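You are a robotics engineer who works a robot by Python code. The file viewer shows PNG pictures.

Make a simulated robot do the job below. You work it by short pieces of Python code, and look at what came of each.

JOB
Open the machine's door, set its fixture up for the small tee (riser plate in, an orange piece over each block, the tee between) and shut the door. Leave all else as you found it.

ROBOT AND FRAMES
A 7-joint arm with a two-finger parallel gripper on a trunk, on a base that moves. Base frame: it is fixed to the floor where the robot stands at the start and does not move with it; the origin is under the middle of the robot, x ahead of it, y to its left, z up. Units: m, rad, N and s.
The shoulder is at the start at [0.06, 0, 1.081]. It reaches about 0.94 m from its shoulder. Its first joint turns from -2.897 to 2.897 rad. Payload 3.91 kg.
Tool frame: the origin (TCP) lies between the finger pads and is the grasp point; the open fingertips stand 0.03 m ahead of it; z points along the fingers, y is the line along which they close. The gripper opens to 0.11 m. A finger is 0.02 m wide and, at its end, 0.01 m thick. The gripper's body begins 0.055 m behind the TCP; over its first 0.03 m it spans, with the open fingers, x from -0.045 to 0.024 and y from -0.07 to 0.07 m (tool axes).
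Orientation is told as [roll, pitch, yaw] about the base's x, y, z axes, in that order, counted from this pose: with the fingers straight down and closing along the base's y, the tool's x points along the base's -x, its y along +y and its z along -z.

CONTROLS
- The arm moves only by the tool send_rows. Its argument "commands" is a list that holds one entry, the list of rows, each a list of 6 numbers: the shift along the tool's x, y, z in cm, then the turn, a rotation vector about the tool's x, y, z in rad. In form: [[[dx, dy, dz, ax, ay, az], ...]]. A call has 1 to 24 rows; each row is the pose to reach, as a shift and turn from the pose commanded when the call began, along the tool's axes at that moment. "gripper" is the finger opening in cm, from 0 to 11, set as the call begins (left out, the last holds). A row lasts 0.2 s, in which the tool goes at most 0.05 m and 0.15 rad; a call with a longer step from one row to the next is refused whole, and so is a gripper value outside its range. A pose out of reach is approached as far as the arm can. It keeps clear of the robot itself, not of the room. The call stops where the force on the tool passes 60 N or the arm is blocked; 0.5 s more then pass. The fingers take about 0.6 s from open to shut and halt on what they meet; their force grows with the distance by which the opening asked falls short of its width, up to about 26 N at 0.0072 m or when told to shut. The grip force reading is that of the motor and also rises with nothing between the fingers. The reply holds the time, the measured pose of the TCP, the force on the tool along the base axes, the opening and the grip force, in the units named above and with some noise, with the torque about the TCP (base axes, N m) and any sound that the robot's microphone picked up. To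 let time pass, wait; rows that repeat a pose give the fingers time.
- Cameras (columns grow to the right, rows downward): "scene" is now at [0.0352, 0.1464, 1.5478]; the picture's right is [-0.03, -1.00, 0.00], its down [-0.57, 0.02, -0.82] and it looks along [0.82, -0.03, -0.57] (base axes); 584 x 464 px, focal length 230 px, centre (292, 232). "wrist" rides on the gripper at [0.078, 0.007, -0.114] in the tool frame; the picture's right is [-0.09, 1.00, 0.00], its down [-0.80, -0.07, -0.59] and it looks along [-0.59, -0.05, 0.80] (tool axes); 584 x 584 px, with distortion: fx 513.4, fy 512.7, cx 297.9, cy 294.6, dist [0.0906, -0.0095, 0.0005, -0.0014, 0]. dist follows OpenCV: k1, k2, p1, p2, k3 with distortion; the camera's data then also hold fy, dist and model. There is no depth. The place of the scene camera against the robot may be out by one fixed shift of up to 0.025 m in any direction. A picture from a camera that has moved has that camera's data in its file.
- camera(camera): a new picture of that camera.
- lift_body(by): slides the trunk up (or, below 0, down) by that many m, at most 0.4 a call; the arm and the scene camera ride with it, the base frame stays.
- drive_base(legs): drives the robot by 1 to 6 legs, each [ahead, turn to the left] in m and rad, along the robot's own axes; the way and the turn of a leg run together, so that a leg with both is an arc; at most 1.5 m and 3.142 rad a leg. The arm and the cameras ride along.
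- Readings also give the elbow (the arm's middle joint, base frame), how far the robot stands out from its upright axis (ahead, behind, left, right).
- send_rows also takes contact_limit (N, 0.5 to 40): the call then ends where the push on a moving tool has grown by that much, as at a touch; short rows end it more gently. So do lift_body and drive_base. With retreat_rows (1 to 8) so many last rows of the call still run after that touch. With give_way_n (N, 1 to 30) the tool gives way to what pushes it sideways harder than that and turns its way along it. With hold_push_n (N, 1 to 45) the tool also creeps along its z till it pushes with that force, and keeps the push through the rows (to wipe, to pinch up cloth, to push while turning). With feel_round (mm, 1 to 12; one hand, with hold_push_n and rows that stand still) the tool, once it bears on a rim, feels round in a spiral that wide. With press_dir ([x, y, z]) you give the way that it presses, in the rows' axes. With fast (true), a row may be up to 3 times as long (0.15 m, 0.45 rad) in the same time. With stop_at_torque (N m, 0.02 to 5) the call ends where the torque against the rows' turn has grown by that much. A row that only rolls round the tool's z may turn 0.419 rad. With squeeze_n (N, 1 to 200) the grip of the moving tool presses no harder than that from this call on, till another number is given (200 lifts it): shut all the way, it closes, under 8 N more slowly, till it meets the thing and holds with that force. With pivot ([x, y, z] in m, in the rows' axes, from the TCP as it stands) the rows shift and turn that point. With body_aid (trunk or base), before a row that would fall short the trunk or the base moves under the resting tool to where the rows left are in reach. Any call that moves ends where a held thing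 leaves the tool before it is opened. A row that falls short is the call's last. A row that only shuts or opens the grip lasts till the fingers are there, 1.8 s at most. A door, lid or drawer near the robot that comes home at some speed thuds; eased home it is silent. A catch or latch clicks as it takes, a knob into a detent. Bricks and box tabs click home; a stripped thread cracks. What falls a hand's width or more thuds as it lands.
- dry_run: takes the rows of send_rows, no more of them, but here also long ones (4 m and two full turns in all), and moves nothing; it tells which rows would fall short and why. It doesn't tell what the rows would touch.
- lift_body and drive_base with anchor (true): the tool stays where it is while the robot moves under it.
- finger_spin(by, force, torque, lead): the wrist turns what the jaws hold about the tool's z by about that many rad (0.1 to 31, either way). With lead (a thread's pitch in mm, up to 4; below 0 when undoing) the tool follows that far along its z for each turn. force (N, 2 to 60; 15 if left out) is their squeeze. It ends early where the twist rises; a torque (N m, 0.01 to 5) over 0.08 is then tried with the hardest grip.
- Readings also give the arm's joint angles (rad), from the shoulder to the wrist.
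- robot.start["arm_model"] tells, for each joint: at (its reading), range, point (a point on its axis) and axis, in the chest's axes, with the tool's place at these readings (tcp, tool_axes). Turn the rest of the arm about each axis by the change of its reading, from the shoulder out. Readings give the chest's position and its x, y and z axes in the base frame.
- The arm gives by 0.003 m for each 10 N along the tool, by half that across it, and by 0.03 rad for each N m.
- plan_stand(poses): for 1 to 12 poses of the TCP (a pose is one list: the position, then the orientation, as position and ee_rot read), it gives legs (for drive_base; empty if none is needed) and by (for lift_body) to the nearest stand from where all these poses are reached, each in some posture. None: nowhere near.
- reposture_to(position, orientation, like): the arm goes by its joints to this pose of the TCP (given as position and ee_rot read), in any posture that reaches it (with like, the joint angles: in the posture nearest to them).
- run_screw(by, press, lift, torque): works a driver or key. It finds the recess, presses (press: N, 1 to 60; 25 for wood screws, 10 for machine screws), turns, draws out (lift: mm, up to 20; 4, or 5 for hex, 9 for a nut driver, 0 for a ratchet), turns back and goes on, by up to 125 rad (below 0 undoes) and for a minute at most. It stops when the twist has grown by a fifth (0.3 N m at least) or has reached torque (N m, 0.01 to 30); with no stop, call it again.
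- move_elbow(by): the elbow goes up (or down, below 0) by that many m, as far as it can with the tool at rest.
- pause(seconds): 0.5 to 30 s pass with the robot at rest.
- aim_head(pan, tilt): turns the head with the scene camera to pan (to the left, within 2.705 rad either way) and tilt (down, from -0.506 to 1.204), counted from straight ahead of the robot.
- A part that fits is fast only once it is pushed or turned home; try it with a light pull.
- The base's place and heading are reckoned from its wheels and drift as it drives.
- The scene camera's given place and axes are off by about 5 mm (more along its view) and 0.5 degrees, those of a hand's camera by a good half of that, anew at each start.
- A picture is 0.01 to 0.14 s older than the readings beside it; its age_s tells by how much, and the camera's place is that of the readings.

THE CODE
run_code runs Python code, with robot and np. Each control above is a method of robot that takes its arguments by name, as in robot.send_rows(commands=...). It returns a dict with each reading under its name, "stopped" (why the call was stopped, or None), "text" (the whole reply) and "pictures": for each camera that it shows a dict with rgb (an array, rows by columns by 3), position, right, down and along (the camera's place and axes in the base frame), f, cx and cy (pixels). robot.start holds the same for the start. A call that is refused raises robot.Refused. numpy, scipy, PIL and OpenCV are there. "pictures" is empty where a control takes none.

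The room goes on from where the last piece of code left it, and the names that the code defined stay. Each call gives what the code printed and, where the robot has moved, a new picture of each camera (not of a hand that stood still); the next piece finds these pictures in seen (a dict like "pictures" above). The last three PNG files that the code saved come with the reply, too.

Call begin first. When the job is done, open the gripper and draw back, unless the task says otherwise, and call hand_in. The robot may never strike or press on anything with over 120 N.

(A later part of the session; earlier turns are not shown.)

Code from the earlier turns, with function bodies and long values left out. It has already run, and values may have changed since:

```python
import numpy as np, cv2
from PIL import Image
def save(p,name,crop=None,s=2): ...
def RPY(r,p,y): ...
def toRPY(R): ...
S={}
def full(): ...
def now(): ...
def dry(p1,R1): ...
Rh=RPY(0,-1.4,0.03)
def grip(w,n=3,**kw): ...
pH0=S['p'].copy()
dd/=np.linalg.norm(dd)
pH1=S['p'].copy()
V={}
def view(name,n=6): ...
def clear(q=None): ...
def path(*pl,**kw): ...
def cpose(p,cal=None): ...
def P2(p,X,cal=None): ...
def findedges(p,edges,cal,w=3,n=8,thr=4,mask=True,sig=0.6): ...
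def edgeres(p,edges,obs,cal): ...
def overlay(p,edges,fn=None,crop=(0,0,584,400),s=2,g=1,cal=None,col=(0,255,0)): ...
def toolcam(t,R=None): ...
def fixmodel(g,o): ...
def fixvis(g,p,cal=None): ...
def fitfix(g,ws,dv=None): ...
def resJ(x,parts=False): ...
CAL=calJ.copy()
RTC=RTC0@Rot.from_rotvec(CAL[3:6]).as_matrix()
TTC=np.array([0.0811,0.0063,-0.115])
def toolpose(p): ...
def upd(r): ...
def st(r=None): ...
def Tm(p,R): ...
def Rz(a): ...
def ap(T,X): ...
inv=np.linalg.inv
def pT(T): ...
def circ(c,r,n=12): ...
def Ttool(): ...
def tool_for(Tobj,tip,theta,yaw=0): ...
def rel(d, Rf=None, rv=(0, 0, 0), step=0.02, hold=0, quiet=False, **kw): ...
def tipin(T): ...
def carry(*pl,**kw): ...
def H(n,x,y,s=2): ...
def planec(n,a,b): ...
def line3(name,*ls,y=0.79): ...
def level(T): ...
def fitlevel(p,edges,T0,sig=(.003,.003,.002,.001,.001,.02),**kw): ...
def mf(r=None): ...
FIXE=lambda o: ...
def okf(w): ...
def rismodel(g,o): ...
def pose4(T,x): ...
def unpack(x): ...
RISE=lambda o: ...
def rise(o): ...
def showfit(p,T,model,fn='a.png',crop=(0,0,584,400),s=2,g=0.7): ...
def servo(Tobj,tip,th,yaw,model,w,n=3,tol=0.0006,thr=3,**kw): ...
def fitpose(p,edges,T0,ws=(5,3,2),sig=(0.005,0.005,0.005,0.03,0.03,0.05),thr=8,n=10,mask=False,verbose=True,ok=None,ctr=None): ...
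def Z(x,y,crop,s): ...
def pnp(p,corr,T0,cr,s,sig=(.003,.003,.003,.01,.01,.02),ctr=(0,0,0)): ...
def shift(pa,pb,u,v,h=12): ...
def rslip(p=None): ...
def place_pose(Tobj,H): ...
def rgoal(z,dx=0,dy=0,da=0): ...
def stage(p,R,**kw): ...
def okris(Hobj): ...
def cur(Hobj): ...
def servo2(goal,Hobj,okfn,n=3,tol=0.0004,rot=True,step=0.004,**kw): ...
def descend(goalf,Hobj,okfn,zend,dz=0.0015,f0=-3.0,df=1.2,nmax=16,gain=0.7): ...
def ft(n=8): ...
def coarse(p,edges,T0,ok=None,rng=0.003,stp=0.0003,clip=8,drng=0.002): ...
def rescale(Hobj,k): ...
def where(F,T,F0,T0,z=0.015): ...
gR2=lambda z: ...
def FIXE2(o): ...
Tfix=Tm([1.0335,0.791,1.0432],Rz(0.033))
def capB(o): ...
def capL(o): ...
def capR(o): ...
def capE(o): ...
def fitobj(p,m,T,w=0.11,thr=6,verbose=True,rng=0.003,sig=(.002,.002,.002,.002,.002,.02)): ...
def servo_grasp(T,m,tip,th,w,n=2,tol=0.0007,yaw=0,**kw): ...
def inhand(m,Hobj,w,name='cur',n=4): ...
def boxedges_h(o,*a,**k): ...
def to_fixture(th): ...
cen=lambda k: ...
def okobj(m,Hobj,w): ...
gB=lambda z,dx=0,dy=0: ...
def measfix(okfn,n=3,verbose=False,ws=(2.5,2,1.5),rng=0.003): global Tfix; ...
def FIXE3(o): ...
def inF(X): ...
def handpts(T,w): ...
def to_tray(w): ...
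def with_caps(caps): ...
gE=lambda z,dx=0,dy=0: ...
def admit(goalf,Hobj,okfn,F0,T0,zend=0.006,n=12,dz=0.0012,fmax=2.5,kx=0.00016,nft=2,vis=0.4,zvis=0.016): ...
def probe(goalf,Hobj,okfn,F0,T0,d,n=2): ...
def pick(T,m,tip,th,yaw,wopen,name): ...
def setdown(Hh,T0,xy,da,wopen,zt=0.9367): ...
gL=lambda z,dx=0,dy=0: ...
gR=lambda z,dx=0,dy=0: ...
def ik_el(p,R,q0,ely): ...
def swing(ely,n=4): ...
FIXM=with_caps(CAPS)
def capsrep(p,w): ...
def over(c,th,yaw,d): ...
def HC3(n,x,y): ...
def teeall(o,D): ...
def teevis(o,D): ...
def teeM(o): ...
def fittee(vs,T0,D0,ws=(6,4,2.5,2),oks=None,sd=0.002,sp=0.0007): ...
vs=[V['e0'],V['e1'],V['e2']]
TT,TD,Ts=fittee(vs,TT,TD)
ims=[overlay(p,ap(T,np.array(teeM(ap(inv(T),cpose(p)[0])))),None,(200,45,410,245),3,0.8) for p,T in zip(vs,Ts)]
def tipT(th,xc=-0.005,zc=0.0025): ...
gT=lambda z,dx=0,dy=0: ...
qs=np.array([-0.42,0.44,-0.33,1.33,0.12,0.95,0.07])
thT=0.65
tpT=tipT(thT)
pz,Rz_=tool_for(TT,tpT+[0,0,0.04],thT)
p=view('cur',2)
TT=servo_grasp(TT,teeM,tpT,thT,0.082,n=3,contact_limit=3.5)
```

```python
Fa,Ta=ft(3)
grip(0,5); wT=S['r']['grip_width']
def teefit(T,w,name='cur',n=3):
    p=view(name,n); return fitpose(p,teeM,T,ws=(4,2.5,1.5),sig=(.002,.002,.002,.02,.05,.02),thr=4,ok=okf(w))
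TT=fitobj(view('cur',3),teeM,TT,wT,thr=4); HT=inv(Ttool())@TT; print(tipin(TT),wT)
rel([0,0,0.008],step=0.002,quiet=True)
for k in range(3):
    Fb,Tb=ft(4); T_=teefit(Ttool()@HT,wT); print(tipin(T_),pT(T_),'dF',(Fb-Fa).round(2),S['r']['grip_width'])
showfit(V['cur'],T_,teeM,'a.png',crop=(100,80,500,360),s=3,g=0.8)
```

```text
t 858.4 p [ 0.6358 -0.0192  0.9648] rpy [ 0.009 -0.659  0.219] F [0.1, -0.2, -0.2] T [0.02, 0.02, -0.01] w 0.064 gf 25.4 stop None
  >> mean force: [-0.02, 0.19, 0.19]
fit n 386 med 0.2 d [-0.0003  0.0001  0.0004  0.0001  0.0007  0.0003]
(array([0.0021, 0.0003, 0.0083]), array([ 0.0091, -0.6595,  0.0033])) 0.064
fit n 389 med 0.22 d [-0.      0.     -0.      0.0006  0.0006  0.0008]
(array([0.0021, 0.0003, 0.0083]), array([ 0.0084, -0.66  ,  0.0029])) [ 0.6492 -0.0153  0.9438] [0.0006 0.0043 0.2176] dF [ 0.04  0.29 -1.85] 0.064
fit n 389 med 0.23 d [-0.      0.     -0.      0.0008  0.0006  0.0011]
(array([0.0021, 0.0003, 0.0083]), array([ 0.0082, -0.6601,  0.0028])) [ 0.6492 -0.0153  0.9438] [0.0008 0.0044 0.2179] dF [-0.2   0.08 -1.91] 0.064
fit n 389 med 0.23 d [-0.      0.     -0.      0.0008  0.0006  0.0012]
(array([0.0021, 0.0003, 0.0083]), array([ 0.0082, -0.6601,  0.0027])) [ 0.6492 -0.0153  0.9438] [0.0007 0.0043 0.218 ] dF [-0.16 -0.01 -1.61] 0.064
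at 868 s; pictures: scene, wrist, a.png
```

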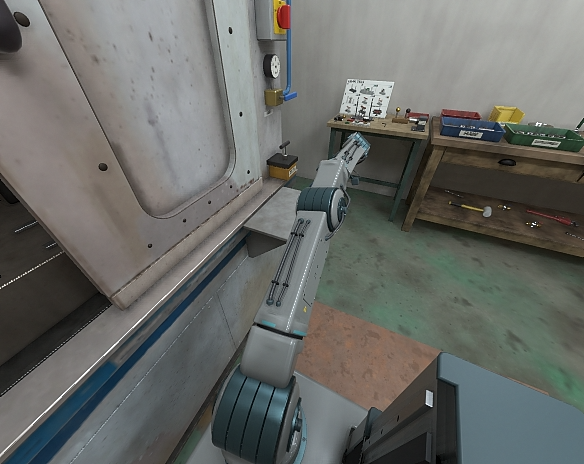

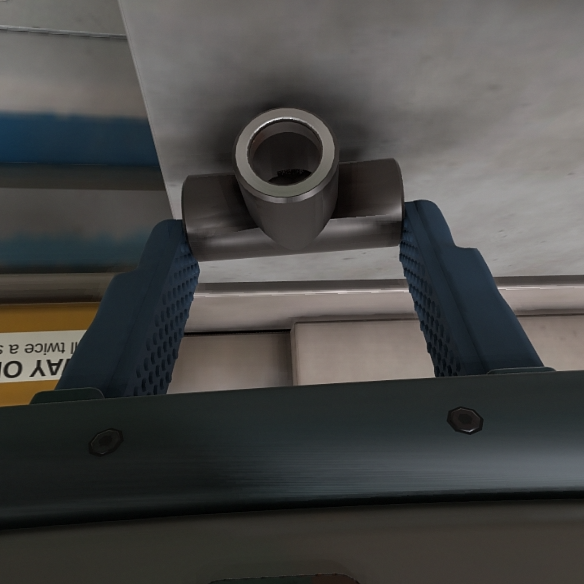

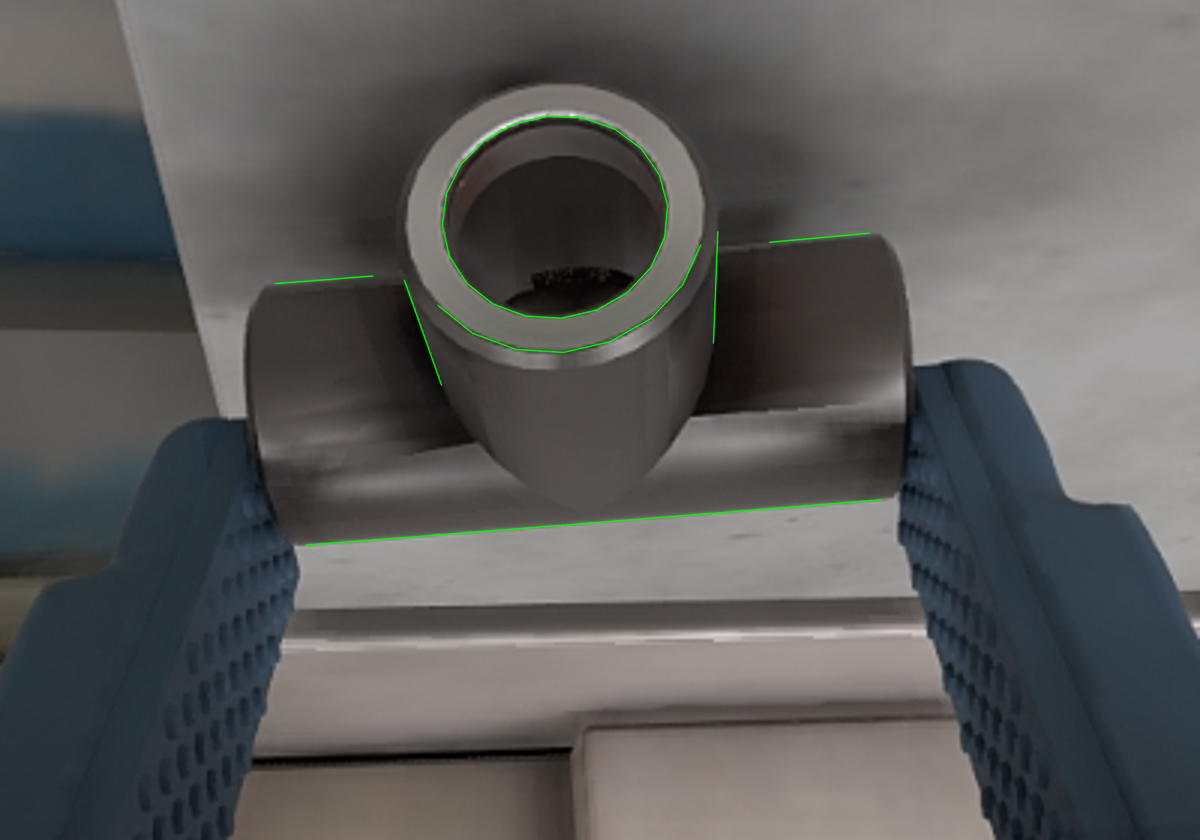

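```python
HT=inv(Ttool())@T_
carry(([0.64,0.0,0.985],RPY(0,-0.65,0.2)),([0.665,0.12,0.99],RPY(0,-0.25,-0.4)))
T_=teefit(Ttool()@HT,wT); print(tipin(T_),pT(T_))
path(([0.665,0.12,1.02],RPY(0,-0.25,-0.4)),([0.665,0.12,0.99],RPY(0,-0.25,-0.4)),([0.665,0.16,0.99],RPY(0,-0.35,-0.4)),([0.665,0.12,0.99],RPY(0,-0.25,-0.4)),step=0.045)
ft(6); T_=teefit(Ttool()@HT,wT); print(tipin(T_),pT(T_),S['r']['grip_width'])
```

```text
[0.6387 0.0007 0.9841] [-0.003 -0.648  0.2  ] q [1.358, 0.951, -0.291, 0.764, 0.874, 1.587, -1.799] el [0.5052, 0.3301, 1.1488] F [0.9, 0.2, -1.7] w 0.064 {'door': 0.185, 'handle': 0.339, 'pad': 0.625, 'brk': 0.635}
[0.6668 0.1205 0.9921] [ 0.001 -0.254 -0.411] q [0.815, 0.525, -0.632, 1.497, 0.571, 1.117, -1.185] el [0.5822, 0.4816, 1.2732] F [0.7, 0.1, -1.5] w 0.064 {'door': 0.129, 'handle': 0.154, 'pad': 0.513, 'brk': 0.484}
fit n 388 med 0.25 d [ 0.0004 -0.0002 -0.0002  0.0003  0.0006  0.0005]
(array([0.002 , 0.0003, 0.0084]), array([ 0.0079, -0.6614,  0.0041])) [0.6685 0.1188 0.959 ] [-0.0097  0.4061 -0.4148]
[0.6661 0.1189 1.0193] [ 0.001 -0.244 -0.399] q [0.819, 0.513, -0.639, 1.433, 0.541, 1.19, -1.159] el [0.5788, 0.4835, 1.2747] F [-0.9, 0.9, -2.3] w 0.064 {'door': 0.129, 'handle': 0.155, 'pad': 0.515, 'brk': 0.485}
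[0.6658 0.1199 0.9899] [ 0.004 -0.257 -0.398] q [0.826, 0.527, -0.618, 1.499, 0.571, 1.114, -1.197] el [0.5779, 0.4773, 1.2746] F [0.6, -0.1, -2.2] w 0.064 {'door': 0.129, 'handle': 0.155, 'pad': 0.515, 'brk': 0.485}
[0.6645 0.1602 0.9908] [-0.003 -0.347 -0.396] q [0.761, 0.394, -0.635, 1.71, 0.621, 0.981, -1.262] el [0.5595, 0.5172, 1.2961] F [0.1, 0.3, -2.4] w 0.064 {'door': 0.137, 'handle': 0.151, 'pad': 0.515, 'brk': 0.483}
[0.6665 0.1184 0.9885] [ 0.004 -0.257 -0.403] q [0.815, 0.539, -0.639, 1.494, 0.588, 1.119, -1.203] el [0.5827, 0.4792, 1.2736] F [-0.9, 0.5, -1.8] w 0.064 {'door': 0.128, 'handle': 0.153, 'pad': 0.511, 'brk': 0.482}
fit n 387 med 0.26 d [ 0.0001 -0.     -0.0002 -0.0003  0.0014 -0.001 ]
(array([0.002 , 0.0003, 0.0085]), array([ 0.0086, -0.6615,  0.0035])) [0.6679 0.1168 0.9556] [-0.0056  0.4042 -0.4103] 0.064
at 879 s; pictures: scene, wrist
```

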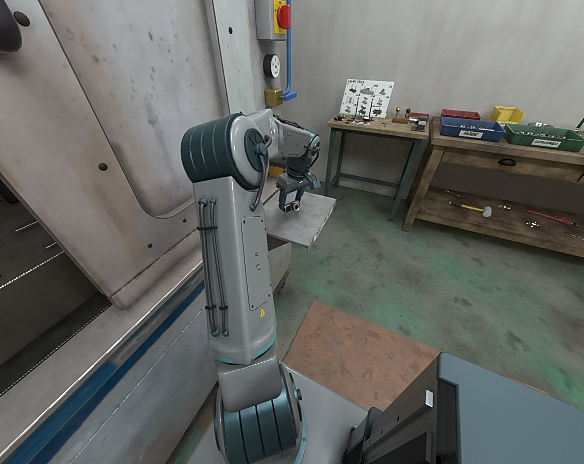

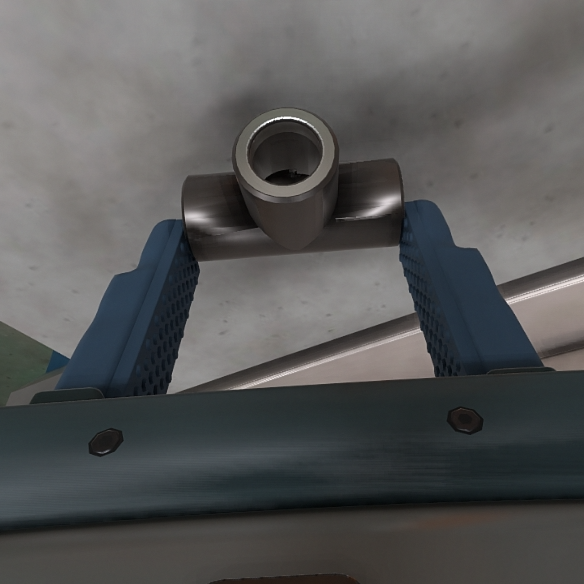

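```python
carry(([0.645,0.19,1.06],RPY(0,-0.3,-0.4)))
to_fixture(0.5)
T_=teefit(Ttool()@HT,wT); print(tipin(T_),pT(T_),S['r']['grip_width'])
carry(([0.99,0.79,1.135],RPY(0,-0.6,0.033)))
```

```text
[0.6447 0.1936 1.0617] [-0.007 -0.294 -0.392] q [0.684, 0.253, -0.689, 1.676, 0.442, 1.124, -1.117] el [0.5262, 0.5594, 1.3187] F [0.4, -0.8, -2.0] w 0.064 {'door': 0.152, 'handle': 0.168, 'pad': 0.527, 'brk': 0.494}
[0.6408 0.3301 1.0989] [ 0.002 -0.3   -0.501] q [0.487, -0.19, -0.552, 1.977, 0.065, 1.07, -0.571] el [0.4049, 0.6548, 1.3395] F [0.6, 0.8, -1.6] w 0.064 {'door': 0.156, 'handle': 0.212, 'pad': 0.596, 'brk': 0.561}
[0.6891 0.5471 1.1203] [ 0.004 -0.252 -0.508] q [0.422, -0.475, 0.014, 2.152, -0.014, 1.213, 0.098] el [0.3219, 0.7128, 1.3149] F [0.3, -0.5, -1.5] w 0.064 {'door': 0.104, 'handle': 0.091, 'pad': 0.43, 'brk': 0.407}
[0.7399 0.7688 1.152 ] [-0.002 -0.3   -0.201] q [0.262, -0.41, 0.513, 1.974, 0.073, 1.253, 0.426] el [0.3381, 0.7057, 1.3228] F [-0.7, 0.2, -3.0] w 0.064 {'door': 0.122, 'handle': 0.168, 'pad': 0.334, 'brk': 0.332}
[0.8989 0.7937 1.1379] [ 0.001 -0.494  0.032] q [0.264, -0.035, 0.616, 1.78, -0.162, 0.925, 0.387] el [0.473, 0.6708, 1.3396] F [-0.4, 0.2, -1.8] w 0.064 {'door': 0.091, 'handle': 0.138, 'pad': 0.192, 'brk': 0.213}
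fit n 379 med 0.28 d [ 0.0001  0.0002 -0.0005  0.0041  0.0062 -0.0025]
(array([0.0017, 0.0004, 0.0087]), array([ 0.0033, -0.6662,  0.0077])) [0.9086 0.7934 1.106 ] [-0.0037  0.1722  0.0227] 0.064
[0.99   0.7899 1.1368] [ 0.001 -0.602  0.031] q [0.213, 0.176, 0.6, 1.606, -0.374, 0.836, 0.489] el [0.5511, 0.6536, 1.3314] F [0.9, 0.3, -2.0] w 0.064 {'door': 0.058, 'handle': 0.095, 'pad': 0.111, 'brk': 0.15}
at 893 s; pictures: scene, wrist
```

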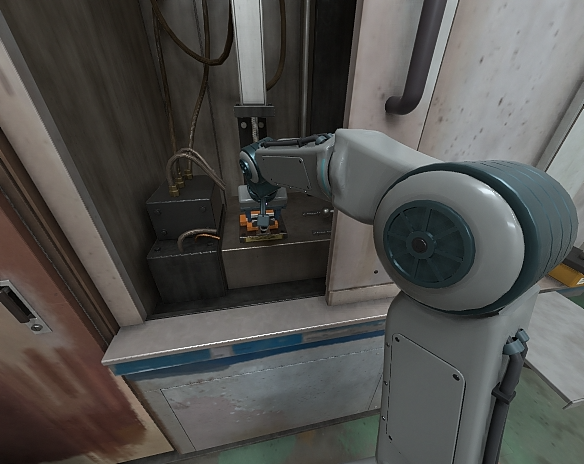

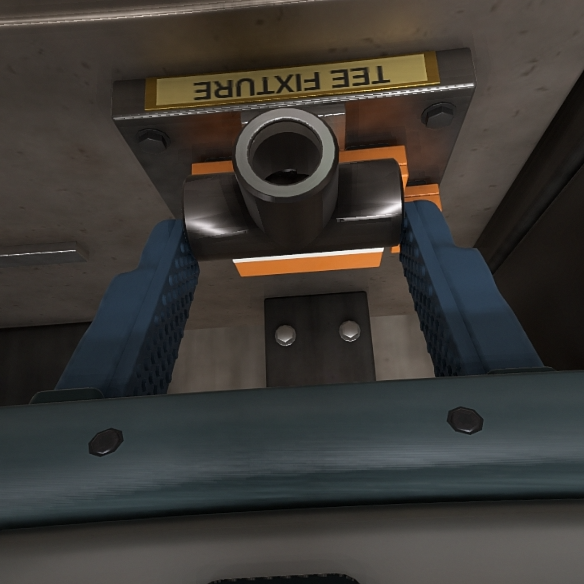

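```python
swing(0.72,4)
T_=teefit(Ttool()@HT,wT); print(tipin(T_)); HT=inv(Ttool())@T_
def oktee(Hh,w):
    q_=toolcam(TTC,RTC); msk=np.zeros((584,584),np.uint8); t=np.linspace(0,2*np.pi,24); R_=TD[0]
    for P in (np.vstack([np.c_[R_*np.cos(t),np.full(24,s),R_*np.sin(t)] for s in(-TD[1],TD[1])]),np.vstack([np.c_[np.full(24,s),R_*np.cos(t),R_*np.sin(t)] for s in(-TD[2],0)])):
        cv2.fillConvexPoly(msk,cv2.convexHull(np.round(P2(q_,ap(Hh,P),np.zeros(6))).astype(np.int32)),1)
    msk=cv2.dilate(msk,np.ones((9,9),np.uint8)); f_=okf(w)
    return lambda u: f_(u) and not msk[int(np.clip(u[1],0,583)),int(np.clip(u[0],0,583))]
okT=oktee(HT,wT)
carry(place_pose(Tfix@gT(0.045,-0.075),HT),place_pose(Tfix@gT(0.04,-0.028),HT))
p=measfix(okT,3,verbose=True,rng=0.004); print(pT(Tfix)); print(pT(inv(gT(0))@cur(HT)))
showfit(p,[Tfix,Ttool()@HT],[FIXM,teeM],'a.png',crop=(60,20,540,400),s=2,g=0.9)
```

```text
[0.992  0.7902 1.1369] [-0.063, 0.159, 0.278, 1.604, -0.279, 0.819, 0.421] [0.543, 0.6719, 1.3314] 0.064 None {'door': 0.063, 'handle': 0.105, 'pad': 0.111, 'brk': 0.15}
[0.9914 0.7899 1.1349] [-0.37, 0.154, -0.077, 1.604, -0.185, 0.806, 0.351] [0.5387, 0.6877, 1.3302] 0.064 None {'door': 0.067, 'handle': 0.116, 'pad': 0.11, 'brk': 0.149}
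[0.9913 0.7902 1.1351] [-0.661, 0.166, -0.415, 1.604, -0.089, 0.801, 0.279] [0.5319, 0.7004, 1.3316] 0.064 None {'door': 0.071, 'handle': 0.126, 'pad': 0.11, 'brk': 0.149}
[0.9909 0.7896 1.136 ] [-0.923, 0.195, -0.73, 1.602, 0.023, 0.799, 0.197] [0.5293, 0.7218, 1.3263] 0.064 None {'door': 0.076, 'handle': 0.137, 'pad': 0.11, 'brk': 0.149}
fit n 388 med 0.24 d [ 0.     -0.0005 -0.0002  0.0015  0.0006 -0.0012]
(array([0.0024, 0.0003, 0.0082]), array([ 0.0056, -0.6606,  0.0047]))
[1.0302 0.7902 1.1309] [ 0.002 -0.66   0.04 ] q [-0.833, 0.281, -0.695, 1.538, 0.112, 0.731, 0.117] el [0.5538, 0.7374, 1.318] F [-0.6, -0.9, -2.2] w 0.064 {'door': 0.075, 'handle': 0.137, 'pad': 0.08, 'brk': 0.129}
[1.0799 0.7922 1.1284] [ 0.002 -0.66   0.04 ] q [-0.698, 0.417, -0.635, 1.358, 0.222, 0.784, 0.04] el [0.6019, 0.757, 1.2942] F [-0.9, 0.3, -1.2] w 0.064 {'door': 0.078, 'handle': 0.139, 'pad': 0.037, 'brk': 0.088}
fit n 267 med 0.36 d [ 0.0011 -0.0001 -0.0009 -0.0019  0.0007 -0.0005]
[1.0337 0.7896 1.0412] [-0.0019  0.0007  0.0325]
[-0.0266  0.0002  0.0442] [-0.0011 -0.0007  0.0004]
at 900 s; pictures: scene, wrist, a.png
```

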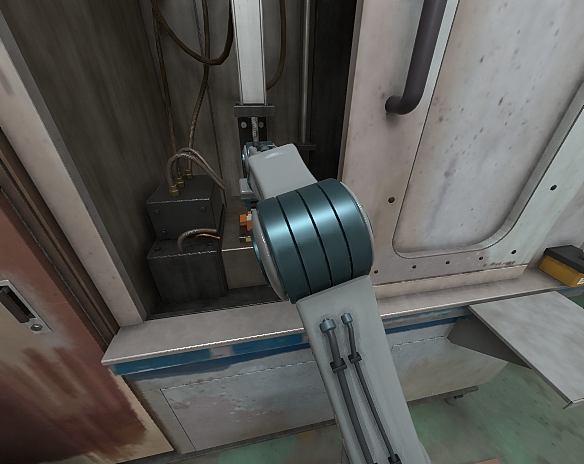

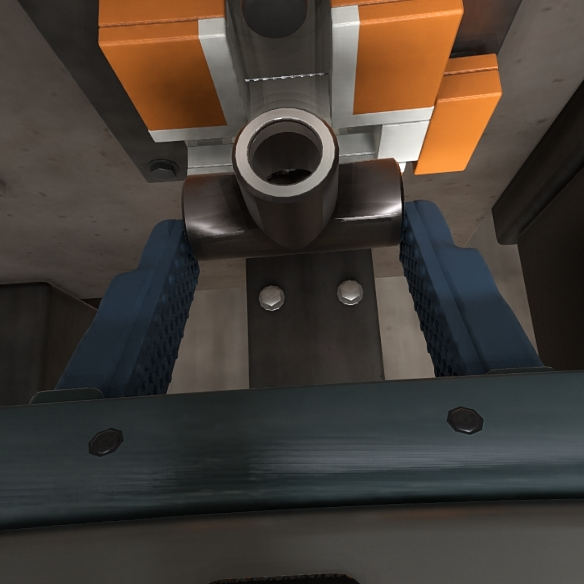

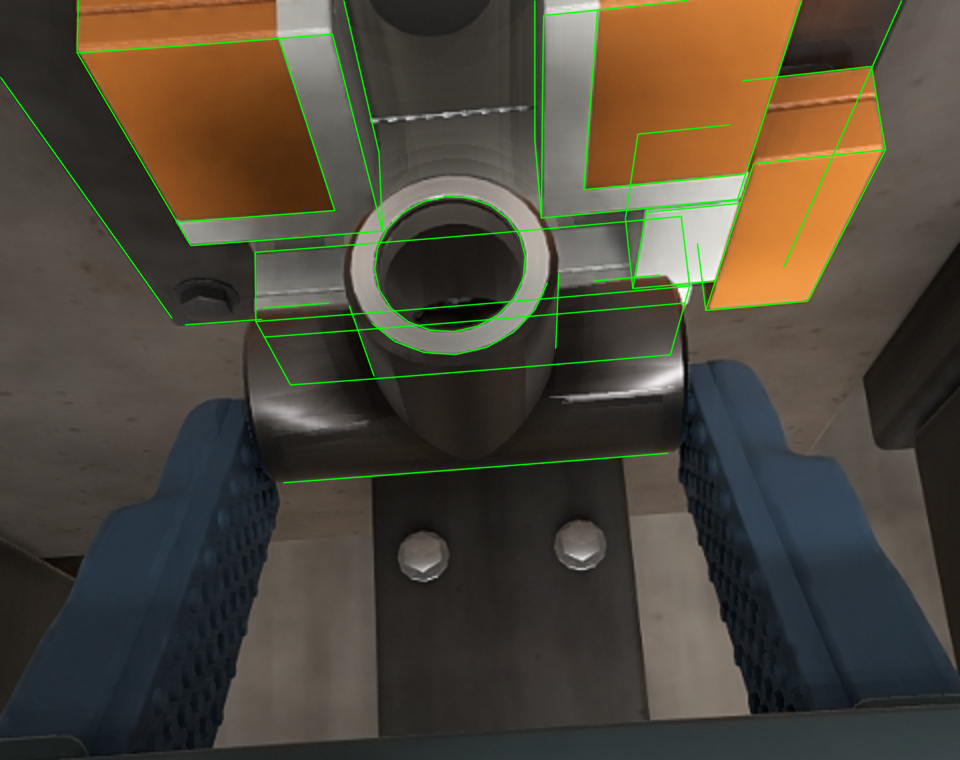

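```python
servo2(gT(0.030,-0.012,-0.0015),HT,okT,n=1,step=0.006,contact_limit=4); print(clear())
servo2(gT(0.026,0,-0.0015),HT,okT,n=2,step=0.005,contact_limit=4); print(clear())
F0_,T0_=ft(6); print(F0_,T0_)
servo2(gT(0.018,0,-0.0012),HT,okT,n=2,step=0.003,contact_limit=3); print(clear())
showfit(V['cur'],[Tfix,Ttool()@HT],[FIXM,teeM],'a.png',crop=(60,0,540,380),s=2,g=0.9)
```

```text
servo err [-0.0022 -0.     -0.0029] [-0.0001 -0.0007  0.0036] F [-0.04  0.38 -1.79] None
{'door': 0.078, 'handle': 0.142, 'pad': 0.038, 'brk': 0.088}
servo err [ 0.0003 -0.0008 -0.0007] [ 0.0002 -0.0002  0.0017] F [-0.01  0.01 -2.  ] None
servo err [-0.0005  0.0003 -0.0004] [-0.0007 -0.0001 -0.0077] F [ 0.31 -0.2  -1.84] None
{'door': 0.081, 'handle': 0.146, 'pad': 0.028, 'brk': 0.079}
[-0.0417 -0.02   -1.765 ] [-0.01   -0.0017 -0.0033]
servo err [ 0.0009  0.0003 -0.0003] [-0.0009  0.0005  0.0015] F [-0.14 -0.27 -1.98] None
servo err [ 0.0001 -0.0003 -0.0001] [-0.0004  0.0003  0.002 ] F [ 0.22 -0.18 -2.06] None
{'door': 0.079, 'handle': 0.146, 'pad': 0.032, 'brk': 0.084}
at 911 s; pictures: scene, wrist, a.png
```

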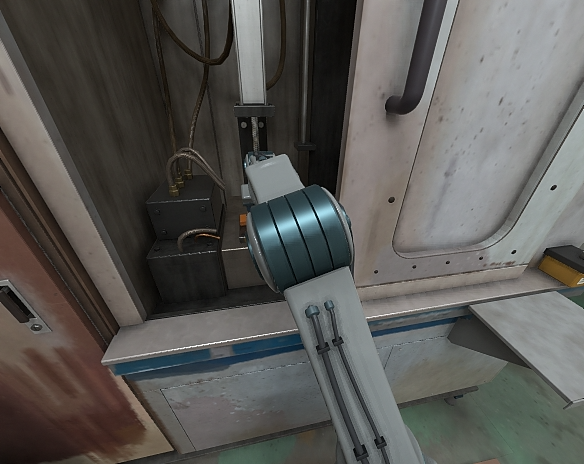

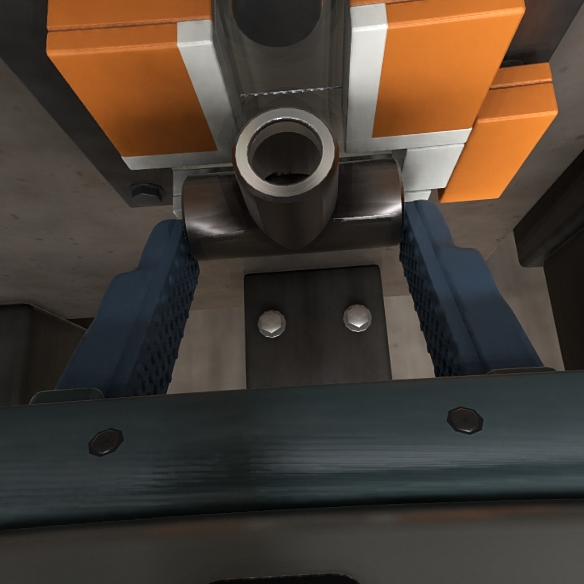

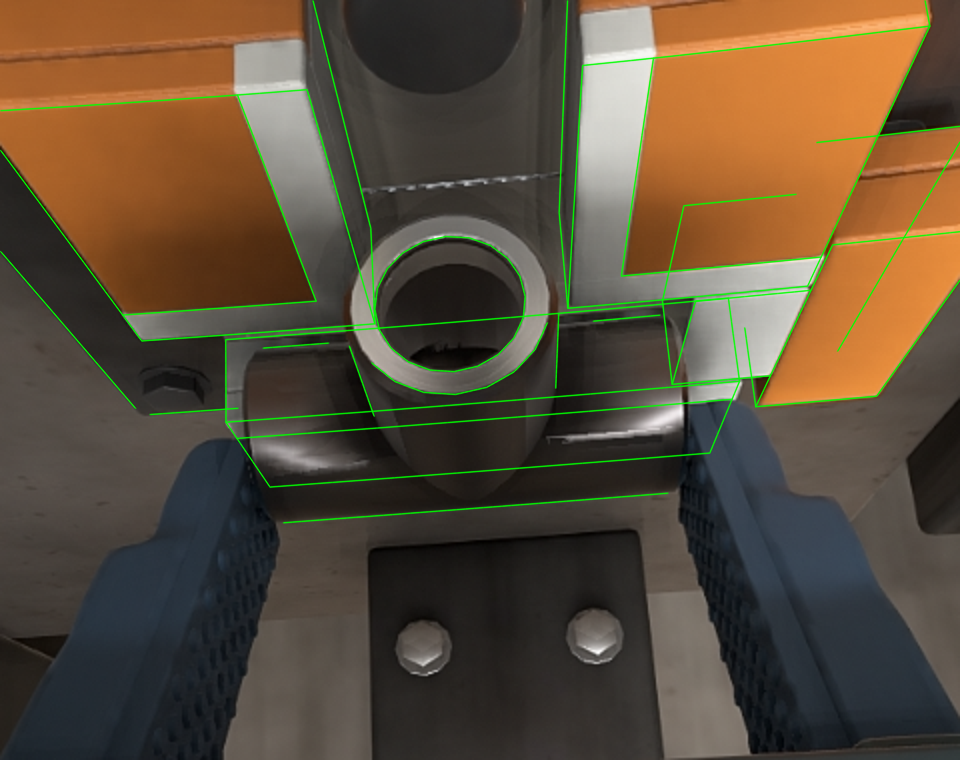

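```python
gT2=lambda z: gT(z,0,0.0)
res=admit(gT2,HT,okT,F0_,T0_,n=14,dz=0.0012,zvis=0.010,vis=0.5,fmax=2.6); print(res, clear())
```

```text
0 [ 0.0001 -0.0015  0.0179] [-0.0005  0.0003  0.0019] dF [ 0.12 -0.04 -0.28] dT [0.02 0.02 0.01]
1 [-0.     -0.0008  0.0164] [-0.0006  0.0009  0.0022] dF [ 0.16  0.13 -0.06] dT [0.   0.01 0.01]
2 [ 0.0003 -0.0006  0.0146] [-0.0005  0.0005  0.002 ] dF [ 0.28 -0.01 -0.39] dT [0.02 0.   0.03]
3 [ 0.0007 -0.0004  0.0139] [-0.0006  0.0003  0.0023] dF [ 0.32 -0.06 -0.05] dT [0.01 0.   0.02]
4 [-0.0003  0.0002  0.0125] [-0.0016  0.0015  0.0017] dF [ 0.08  0.01 -0.03] dT [0.03 0.03 0.  ]
5 [-0.0002  0.0002  0.0126] [-0.0014  0.0011  0.0026] dF [ 0.11  0.15 -0.15] dT [ 0.01  0.02 -0.03]
6 [ 0.0009 -0.      0.0116] [-0.0009  0.0024  0.0027] dF [ 0.29 -0.11 -0.27] dT [-0.01 -0.    0.01]
7 [-0.0002  0.0005  0.0105] [-0.001  -0.0003  0.0013] dF [-0.03  0.09 -0.2 ] dT [0.01 0.03 0.03]
8 [-0.0004  0.0006  0.0106] [-0.0017  0.0007  0.0015] dF [ 0.06  0.13 -0.21] dT [ 0.02 -0.    0.  ]
9 [-0.0001  0.0001  0.0085] [-0.0052  0.0021  0.0007] dF [ 0.12 -0.01 -0.32] dT [0.   0.02 0.03]
10 [ 0.0007 -0.0003  0.006 ] [-0.0006 -0.0004  0.0014] dF [ 0.06 -0.36  0.12] dT [ 0.02  0.03 -0.03]
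11 [0.0001 0.     0.0056] [0.0001 0.0005 0.0021] dF [-0.17 -0.41  1.4 ] dT [0.06 0.01 0.  ]
12 [ 0.0005 -0.0001  0.0051] [ 0.0071 -0.0032  0.0018] dF [0.62 0.16 4.41] dT [ 0.14 -0.04  0.  ]
down
True {'door': 0.079, 'handle': 0.148, 'pad': 0.041, 'brk': 0.095}
at 936 s; pictures: scene, wrist
```

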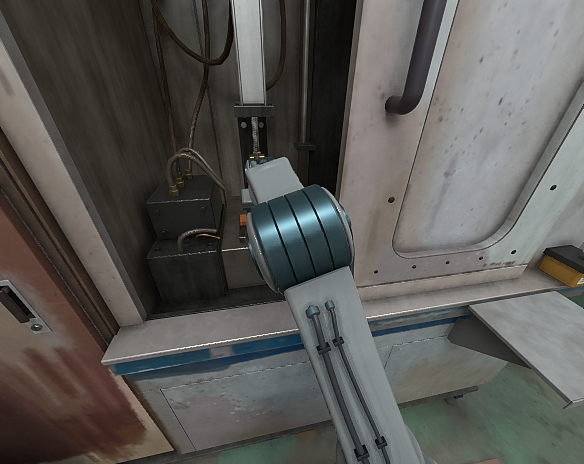

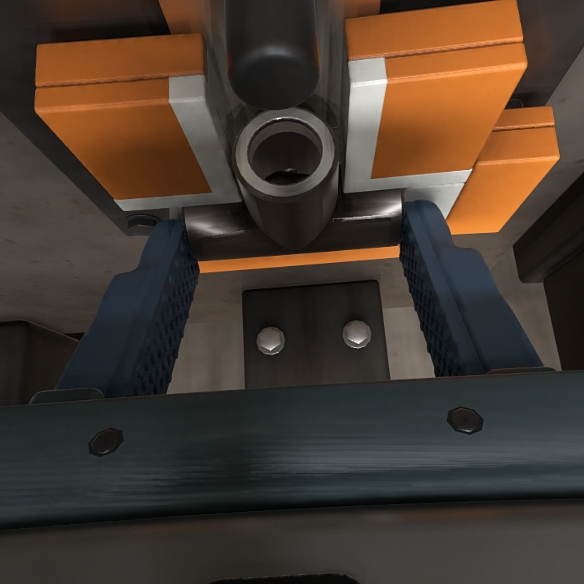

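```python
Rf=level(Tfix)[:3,:3]
dF=probe(gT2,HT,okT,F0_,T0_,[0,0,0.0009])
if dF[2]>2.2: dF=probe(gT2,HT,okT,F0_,T0_,[0,0,0.0007])
grip(7.2,4)
rel([-0.008,0,0.02],Rf=Rf,step=0.003,contact_limit=4); print(clear())
rel([-0.04,0,0.015],Rf=Rf,step=0.01,contact_limit=6)
grip(11,3)
path((S['p']+[0.0,0,0.0],RPY(0,-0.45,0.033)))
p=measfix(okf(0.11),4,verbose=True,rng=0.004); print(pT(Tfix)); V['fin0']=p; capsrep(p,0.11)
T_=fitpose(p,teeM,coarse(p,teeM,Tfix@gT(0.0056),okf(0.11),rng=0.0015),ws=(3,2,1.5),sig=(.002,.002,.002,.02,.03,.02),thr=4,ok=okf(0.11)); print('tee',pT(inv(Tfix)@T_))
showfit(p,[Tfix,T_],[FIXM,teeM],'a.png',crop=(60,20,540,400),s=2,g=0.9); save(p,'b.png',crop=(110,30,490,320),s=3)
```

```text
[0.0008 0.0003 0.0055] [0.0021 0.     0.0001] dF [-1.05  0.04  2.79] dT [ 0.11 -0.01  0.04]
[0.0012 0.     0.0053] [ 0.0049 -0.002   0.0025] dF [-0.96 -0.03  2.29] dT [0.12 0.01 0.03]
t 941.1 p [1.1048 0.7934 1.0897] rpy [ 0.014 -0.662  0.035] F [-0.6, 0.8, 1.7] T [0.05, -0.02, 0.02] w 0.072 gf 0.0 stop None
  >> mean force: [-0.09, -0.03, 1.56]
t 943.2 p [1.096  0.7909 1.1102] rpy [ 0.009 -0.658  0.037] F [-0.3, 0.5, 0.3] T [0.01, 0.0, 0.0] w 0.072 gf 0.0 stop None
{'door': 0.076, 'handle': 0.141, 'pad': 0.034, 'brk': 0.084}
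t 945.3 p [1.0573 0.7904 1.1234] rpy [ 0.011 -0.66   0.033] F [-0.9, 0.9, -0.6] T [-0.02, 0.04, 0.02] w 0.072 gf 0.1 stop None
t 946.6 p [1.0573 0.7902 1.1231] rpy [ 0.011 -0.66   0.034] F [1.1, 0.4, 0.3] T [-0.03, 0.01, 0.0] w 0.1099 gf 0.0 stop None
  >> mean force: [0.07, 0.06, -0.21]
[1.0566 0.7909 1.1252] [-0.003 -0.447  0.033] q [-0.668, 0.463, -0.644, 1.239, 0.255, 1.079, 0.033] el [0.6155, 0.7608, 1.2862] F [0.8, 0.2, 0.3] w 0.1099 {'door': 0.08, 'handle': 0.139, 'pad': 0.041, 'brk': 0.066}
fit n 375 med 0.43 d [ 0.0003 -0.0004 -0.0008 -0.0018 -0.0001  0.0024]
[1.0332 0.7898 1.0424] [-0.0018 -0.0001  0.0354]
B [0.1183 0.0001 0.0215] [ 0.0035 -0.0003 -0.0029]
E [0.087  0.0587 0.0214] [-0.0015 -0.005   0.0036]
L [0.0477 0.0338 0.0214] [0.0014 0.0049 0.001 ]
R [ 0.0477 -0.0338  0.0212] [ 0.      0.004  -0.0027]
fit n 382 med 0.13 d [ 0.0024 -0.0006 -0.002   0.0039  0.0028 -0.0066]
tee [0.089  0.     0.0172] [ 0.0039  0.0028 -0.0066]
at 948 s; pictures: scene, wrist, a.png, b.png
```

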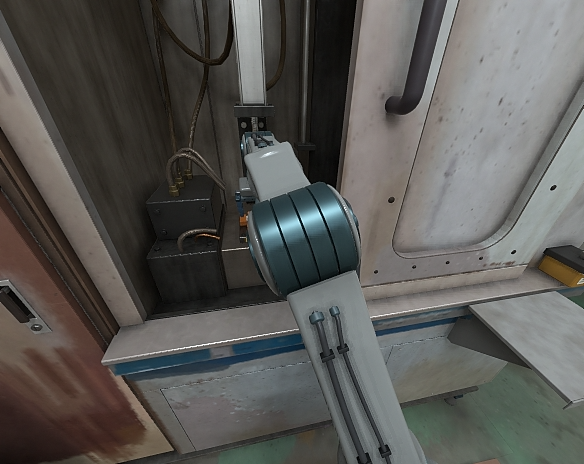

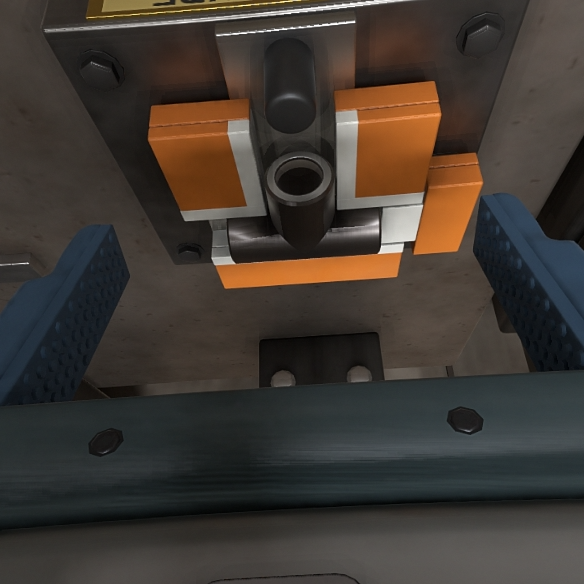

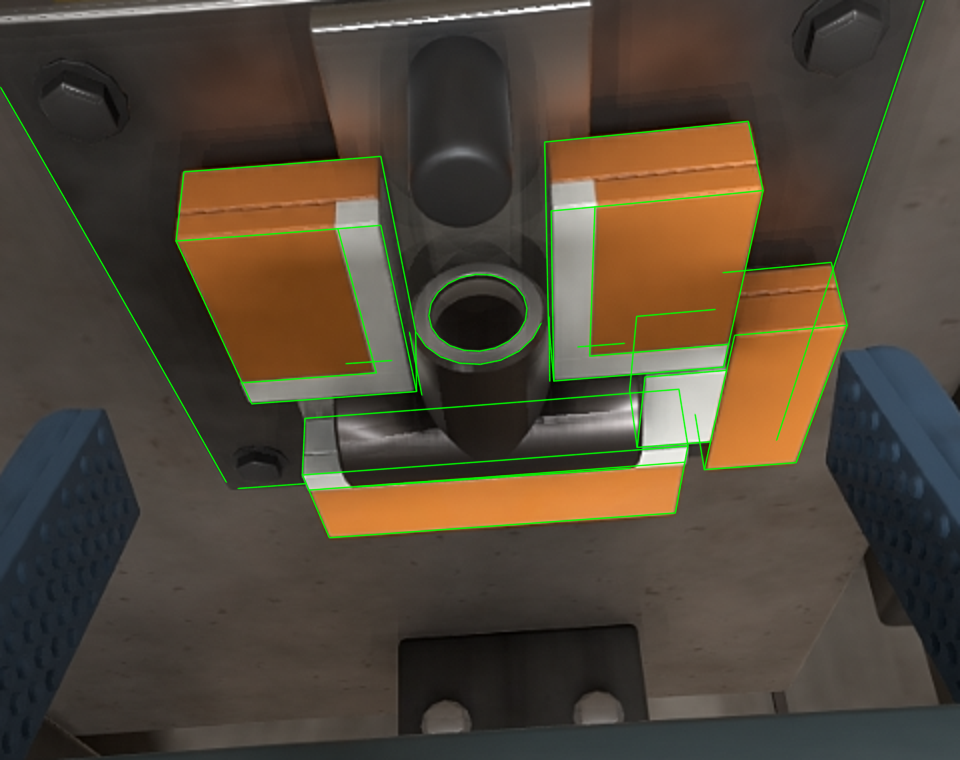

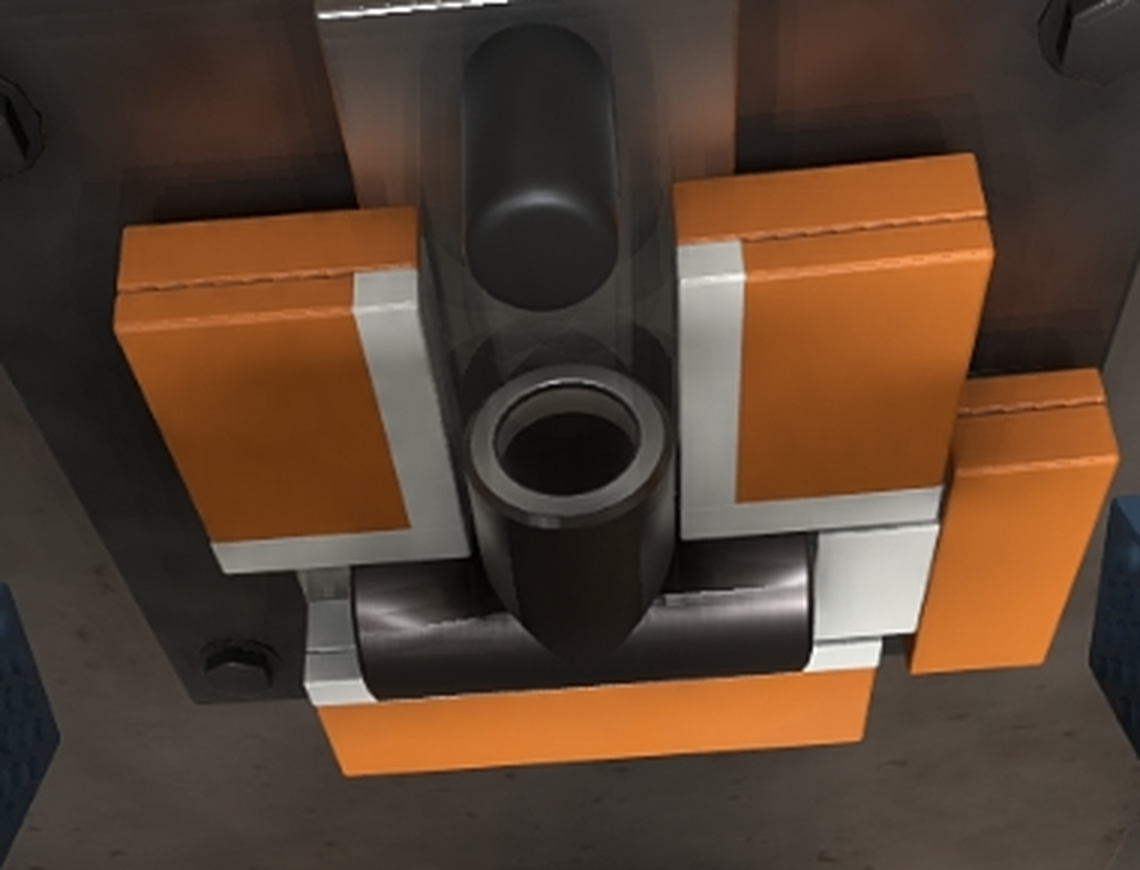

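```python
path(([0.985,0.79,1.135],RPY(0,-0.6,0.033)))
p=measfix(okf(0.11),4,verbose=True,rng=0.004); V['fin1']=p; capsrep(p,0.11)
T_=fitpose(p,teeM,coarse(p,teeM,Tfix@gT(0.0056),okf(0.11),rng=0.0015),ws=(3,2,1.5),sig=(.001,.001,.001,.02,.03,.02),thr=4,ok=okf(0.11)); print('tee',pT(inv(Tfix)@T_))
save(p,'b.png',crop=(90,50,490,320),s=3)
swing(0.665)
path(([0.88,0.80,1.16],RPY(0,-0.5,0.0)),([0.74,0.77,1.16],RPY(0,-0.3,-0.1)))
full(); print(pH0,pH1,toRPY(Rh),dd)
```

```text
[0.9857 0.79   1.1332] [-0.002 -0.602  0.031] q [-0.93, 0.176, -0.721, 1.63, -0.009, 0.787, 0.223] el [0.5265, 0.7115, 1.3299] F [0.5, -0.7, -0.6] w 0.1099 {'door': 0.076, 'handle': 0.137, 'pad': 0.117, 'brk': 0.155}
fit n 442 med 0.35 d [-0.0004  0.0001 -0.0004 -0.0005  0.0009  0.001 ]
B [0.117  0.0001 0.0207] [ 0.0008 -0.0049 -0.0018]
E [0.087  0.0588 0.0213] [-0.0001 -0.0061  0.0019]
L [0.0478 0.0339 0.0214] [0.0034 0.0016 0.0042]
R [ 0.0476 -0.0338  0.0213] [ 0.0018 -0.0009 -0.0019]
fit n 350 med 0.18 d [ 0.0004  0.0002 -0.001   0.0043  0.0031  0.0039]
tee [0.0872 0.0004 0.0185] [0.0043 0.0031 0.0039]
[0.9835 0.7911 1.1332] [-0.73, 0.152, -0.482, 1.632, -0.086, 0.791, 0.283] [0.5283, 0.7054, 1.3319] 0.1099 None {'door': 0.074, 'handle': 0.131, 'pad': 0.118, 'brk': 0.157}
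[0.9832 0.7907 1.1332] [-0.553, 0.141, -0.279, 1.632, -0.141, 0.796, 0.325] [0.5337, 0.6912, 1.3296] 0.1099 None {'door': 0.071, 'handle': 0.125, 'pad': 0.119, 'brk': 0.157}
[0.9836 0.7913 1.1335] [-0.26, 0.138, 0.054, 1.63, -0.222, 0.805, 0.384] [0.5339, 0.6781, 1.3323] 0.1099 None {'door': 0.068, 'handle': 0.116, 'pad': 0.118, 'brk': 0.157}
[0.9835 0.7911 1.1333] [0.023, 0.147, 0.375, 1.632, -0.3, 0.813, 0.443] [0.5392, 0.6658, 1.3322] 0.1099 None {'door': 0.064, 'handle': 0.106, 'pad': 0.118, 'brk': 0.157}
[0.8788 0.7965 1.1587] [ 0.002 -0.5   -0.003] q [0.003, -0.082, 0.387, 1.772, -0.183, 0.984, 0.454] el [0.4512, 0.6695, 1.34] F [0.0, 0.2, -0.6] w 0.1099 {'door': 0.104, 'handle': 0.147, 'pad': 0.212, 'brk': 0.222}
[0.7391 0.7717 1.1623] [ 0.001 -0.299 -0.101] q [0.023, -0.37, 0.351, 1.946, 0.005, 1.269, 0.417] el [0.3455, 0.6694, 1.3254] F [0.0, 0.7, 0.3] w 0.1099 {'door': 0.123, 'handle': 0.162, 'pad': 0.335, 'brk': 0.329}
q [0.023, -0.37, 0.351, 1.946, 0.005, 1.269, 0.417] elbow [0.3455, 0.6694, 1.3254] base [0.3933, 0.6536, -0.002] trunk [-0.405, 0.205] chest [0.3888, 0.6548, 0.9645] out [0.377, 0.255, 0.258, 0.258]
[0.7692 1.0335 1.5008] [0.7831 0.563  1.5024] [-0.   -1.4   0.03] [ 0.04   -0.9992  0.    ]
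at 956 s; pictures: scene, wrist, b.png
```

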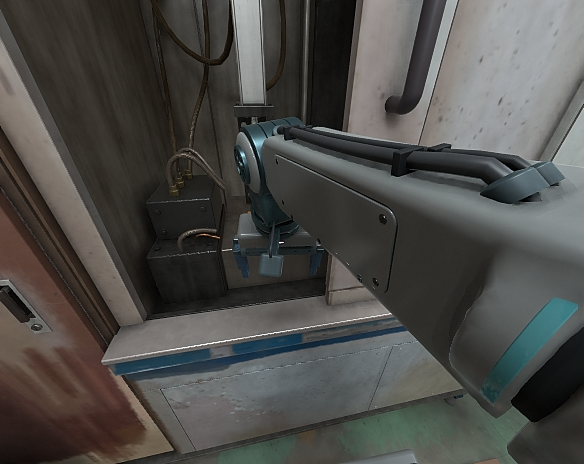

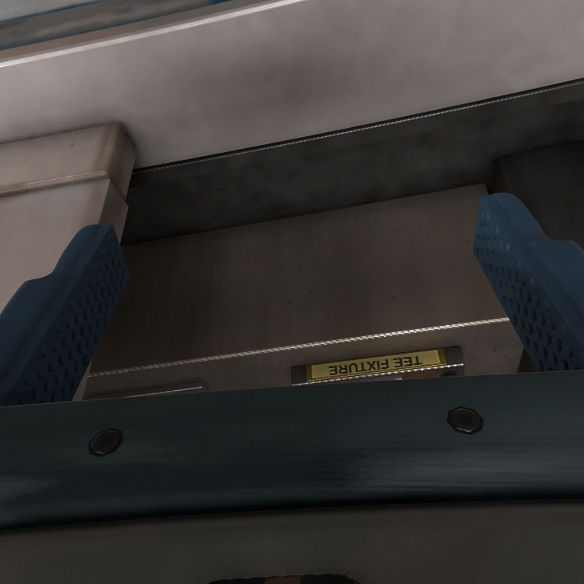

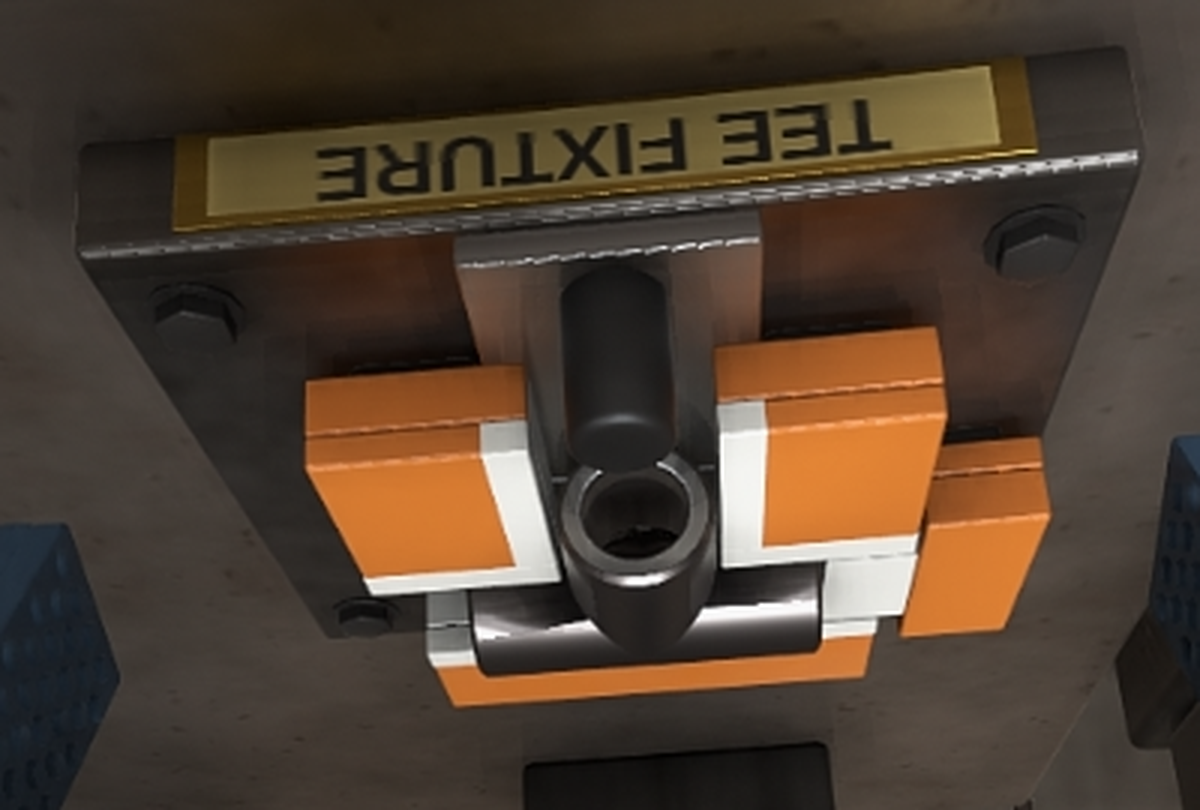

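```python
r=upd(robot.drive_base(legs=[[-0.15,0]],contact_limit=15)); st(r)
r=upd(robot.lift_body(by=0.12)); st(r)
robot.aim_head(pan=0.0,tilt=0.25); now(); full()
ppre=pH1-Rh[:,2]*0.12; print(ppre); dry(ppre,Rh)
```

```text
t 959.5 p [0.591  0.7711 1.1632] rpy [-0.001 -0.299 -0.098] F [-0.1, -1.2, 0.4] T [0.0, 0.02, 0.01] w 0.1099 gf 0.0 stop None
t 961.5 p [0.5905 0.7717 1.2839] rpy [ 0.002 -0.296 -0.1  ] F [0.3, -0.2, 0.3] T [0.0, -0.03, -0.01] w 0.1099 gf 0.1 stop None
q [0.024, -0.368, 0.351, 1.937, 0.005, 1.278, 0.417] elbow [0.1946, 0.6691, 1.4477] base [0.2393, 0.6528, -0.004] trunk [-0.525, 0.085] chest [0.2394, 0.6547, 1.0833] out [0.377, 0.252, 0.258, 0.258]
[0.6649 0.5595 1.5228]
every row is in reach
at 963 s; pictures: scene, wrist
```

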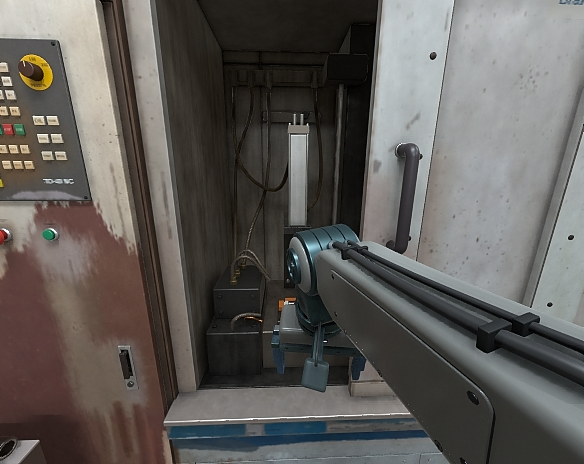

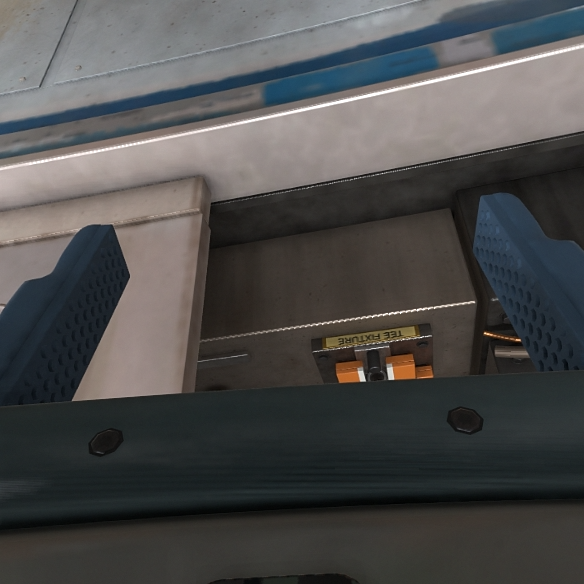

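```python
path(([0.64,0.66,1.42],RPY(0,-0.85,0.0)),(ppre+[0.01,0.05,0],Rh),gripper=7.5)
pa=view('h0',2)
path((ppre+[0.01,0,0],Rh)); pb=view('h1',2)
dd_=(pH1-pH0)/np.linalg.norm(pH1-pH0); print(dd_)
bar=lambda c: [((c[0],c[1]+s*0.0135,1.43),(c[0],c[1]+s*0.0135,1.62)) for s in(-1,1)]
Image.fromarray(np.hstack([overlay(p_,bar(pH1),None,(0,0,584,420),1.5,0.8) for p_ in (pa,pb)])).save('a.png')
```

```text
[0.64   0.6592 1.4197] [-0.002 -0.852  0.003] q [-0.012, -0.49, 0.01, 1.822, -0.016, 0.958, 0.023] el [0.1553, 0.651, 1.4329] F [0.5, -0.1, -0.1] w 0.0746 {'door': 0.201, 'handle': 0.156, 'pad': 0.495, 'brk': 0.453}
[0.6744 0.6094 1.5246] [ 0.023 -1.399  0.001] q [-0.152, -0.518, -0.194, 1.808, 0.07, 0.45, -0.161] el [0.146, 0.6237, 1.4302] F [0.4, 0.0, -0.4] w 0.0746 {'door': 0.184, 'handle': 0.126, 'pad': 0.509, 'brk': 0.449}
[0.6757 0.5612 1.5236] [-0.025 -1.397  0.061] q [-0.295, -0.524, -0.386, 1.782, 0.103, 0.468, -0.297] el [0.1514, 0.5968, 1.4239] F [-0.2, -0.5, 0.1] w 0.0746 {'door': 0.182, 'handle': 0.122, 'pad': 0.523, 'brk': 0.462}
[ 0.0295 -0.9996  0.0034]
at 968 s; pictures: scene, wrist, a.png
```

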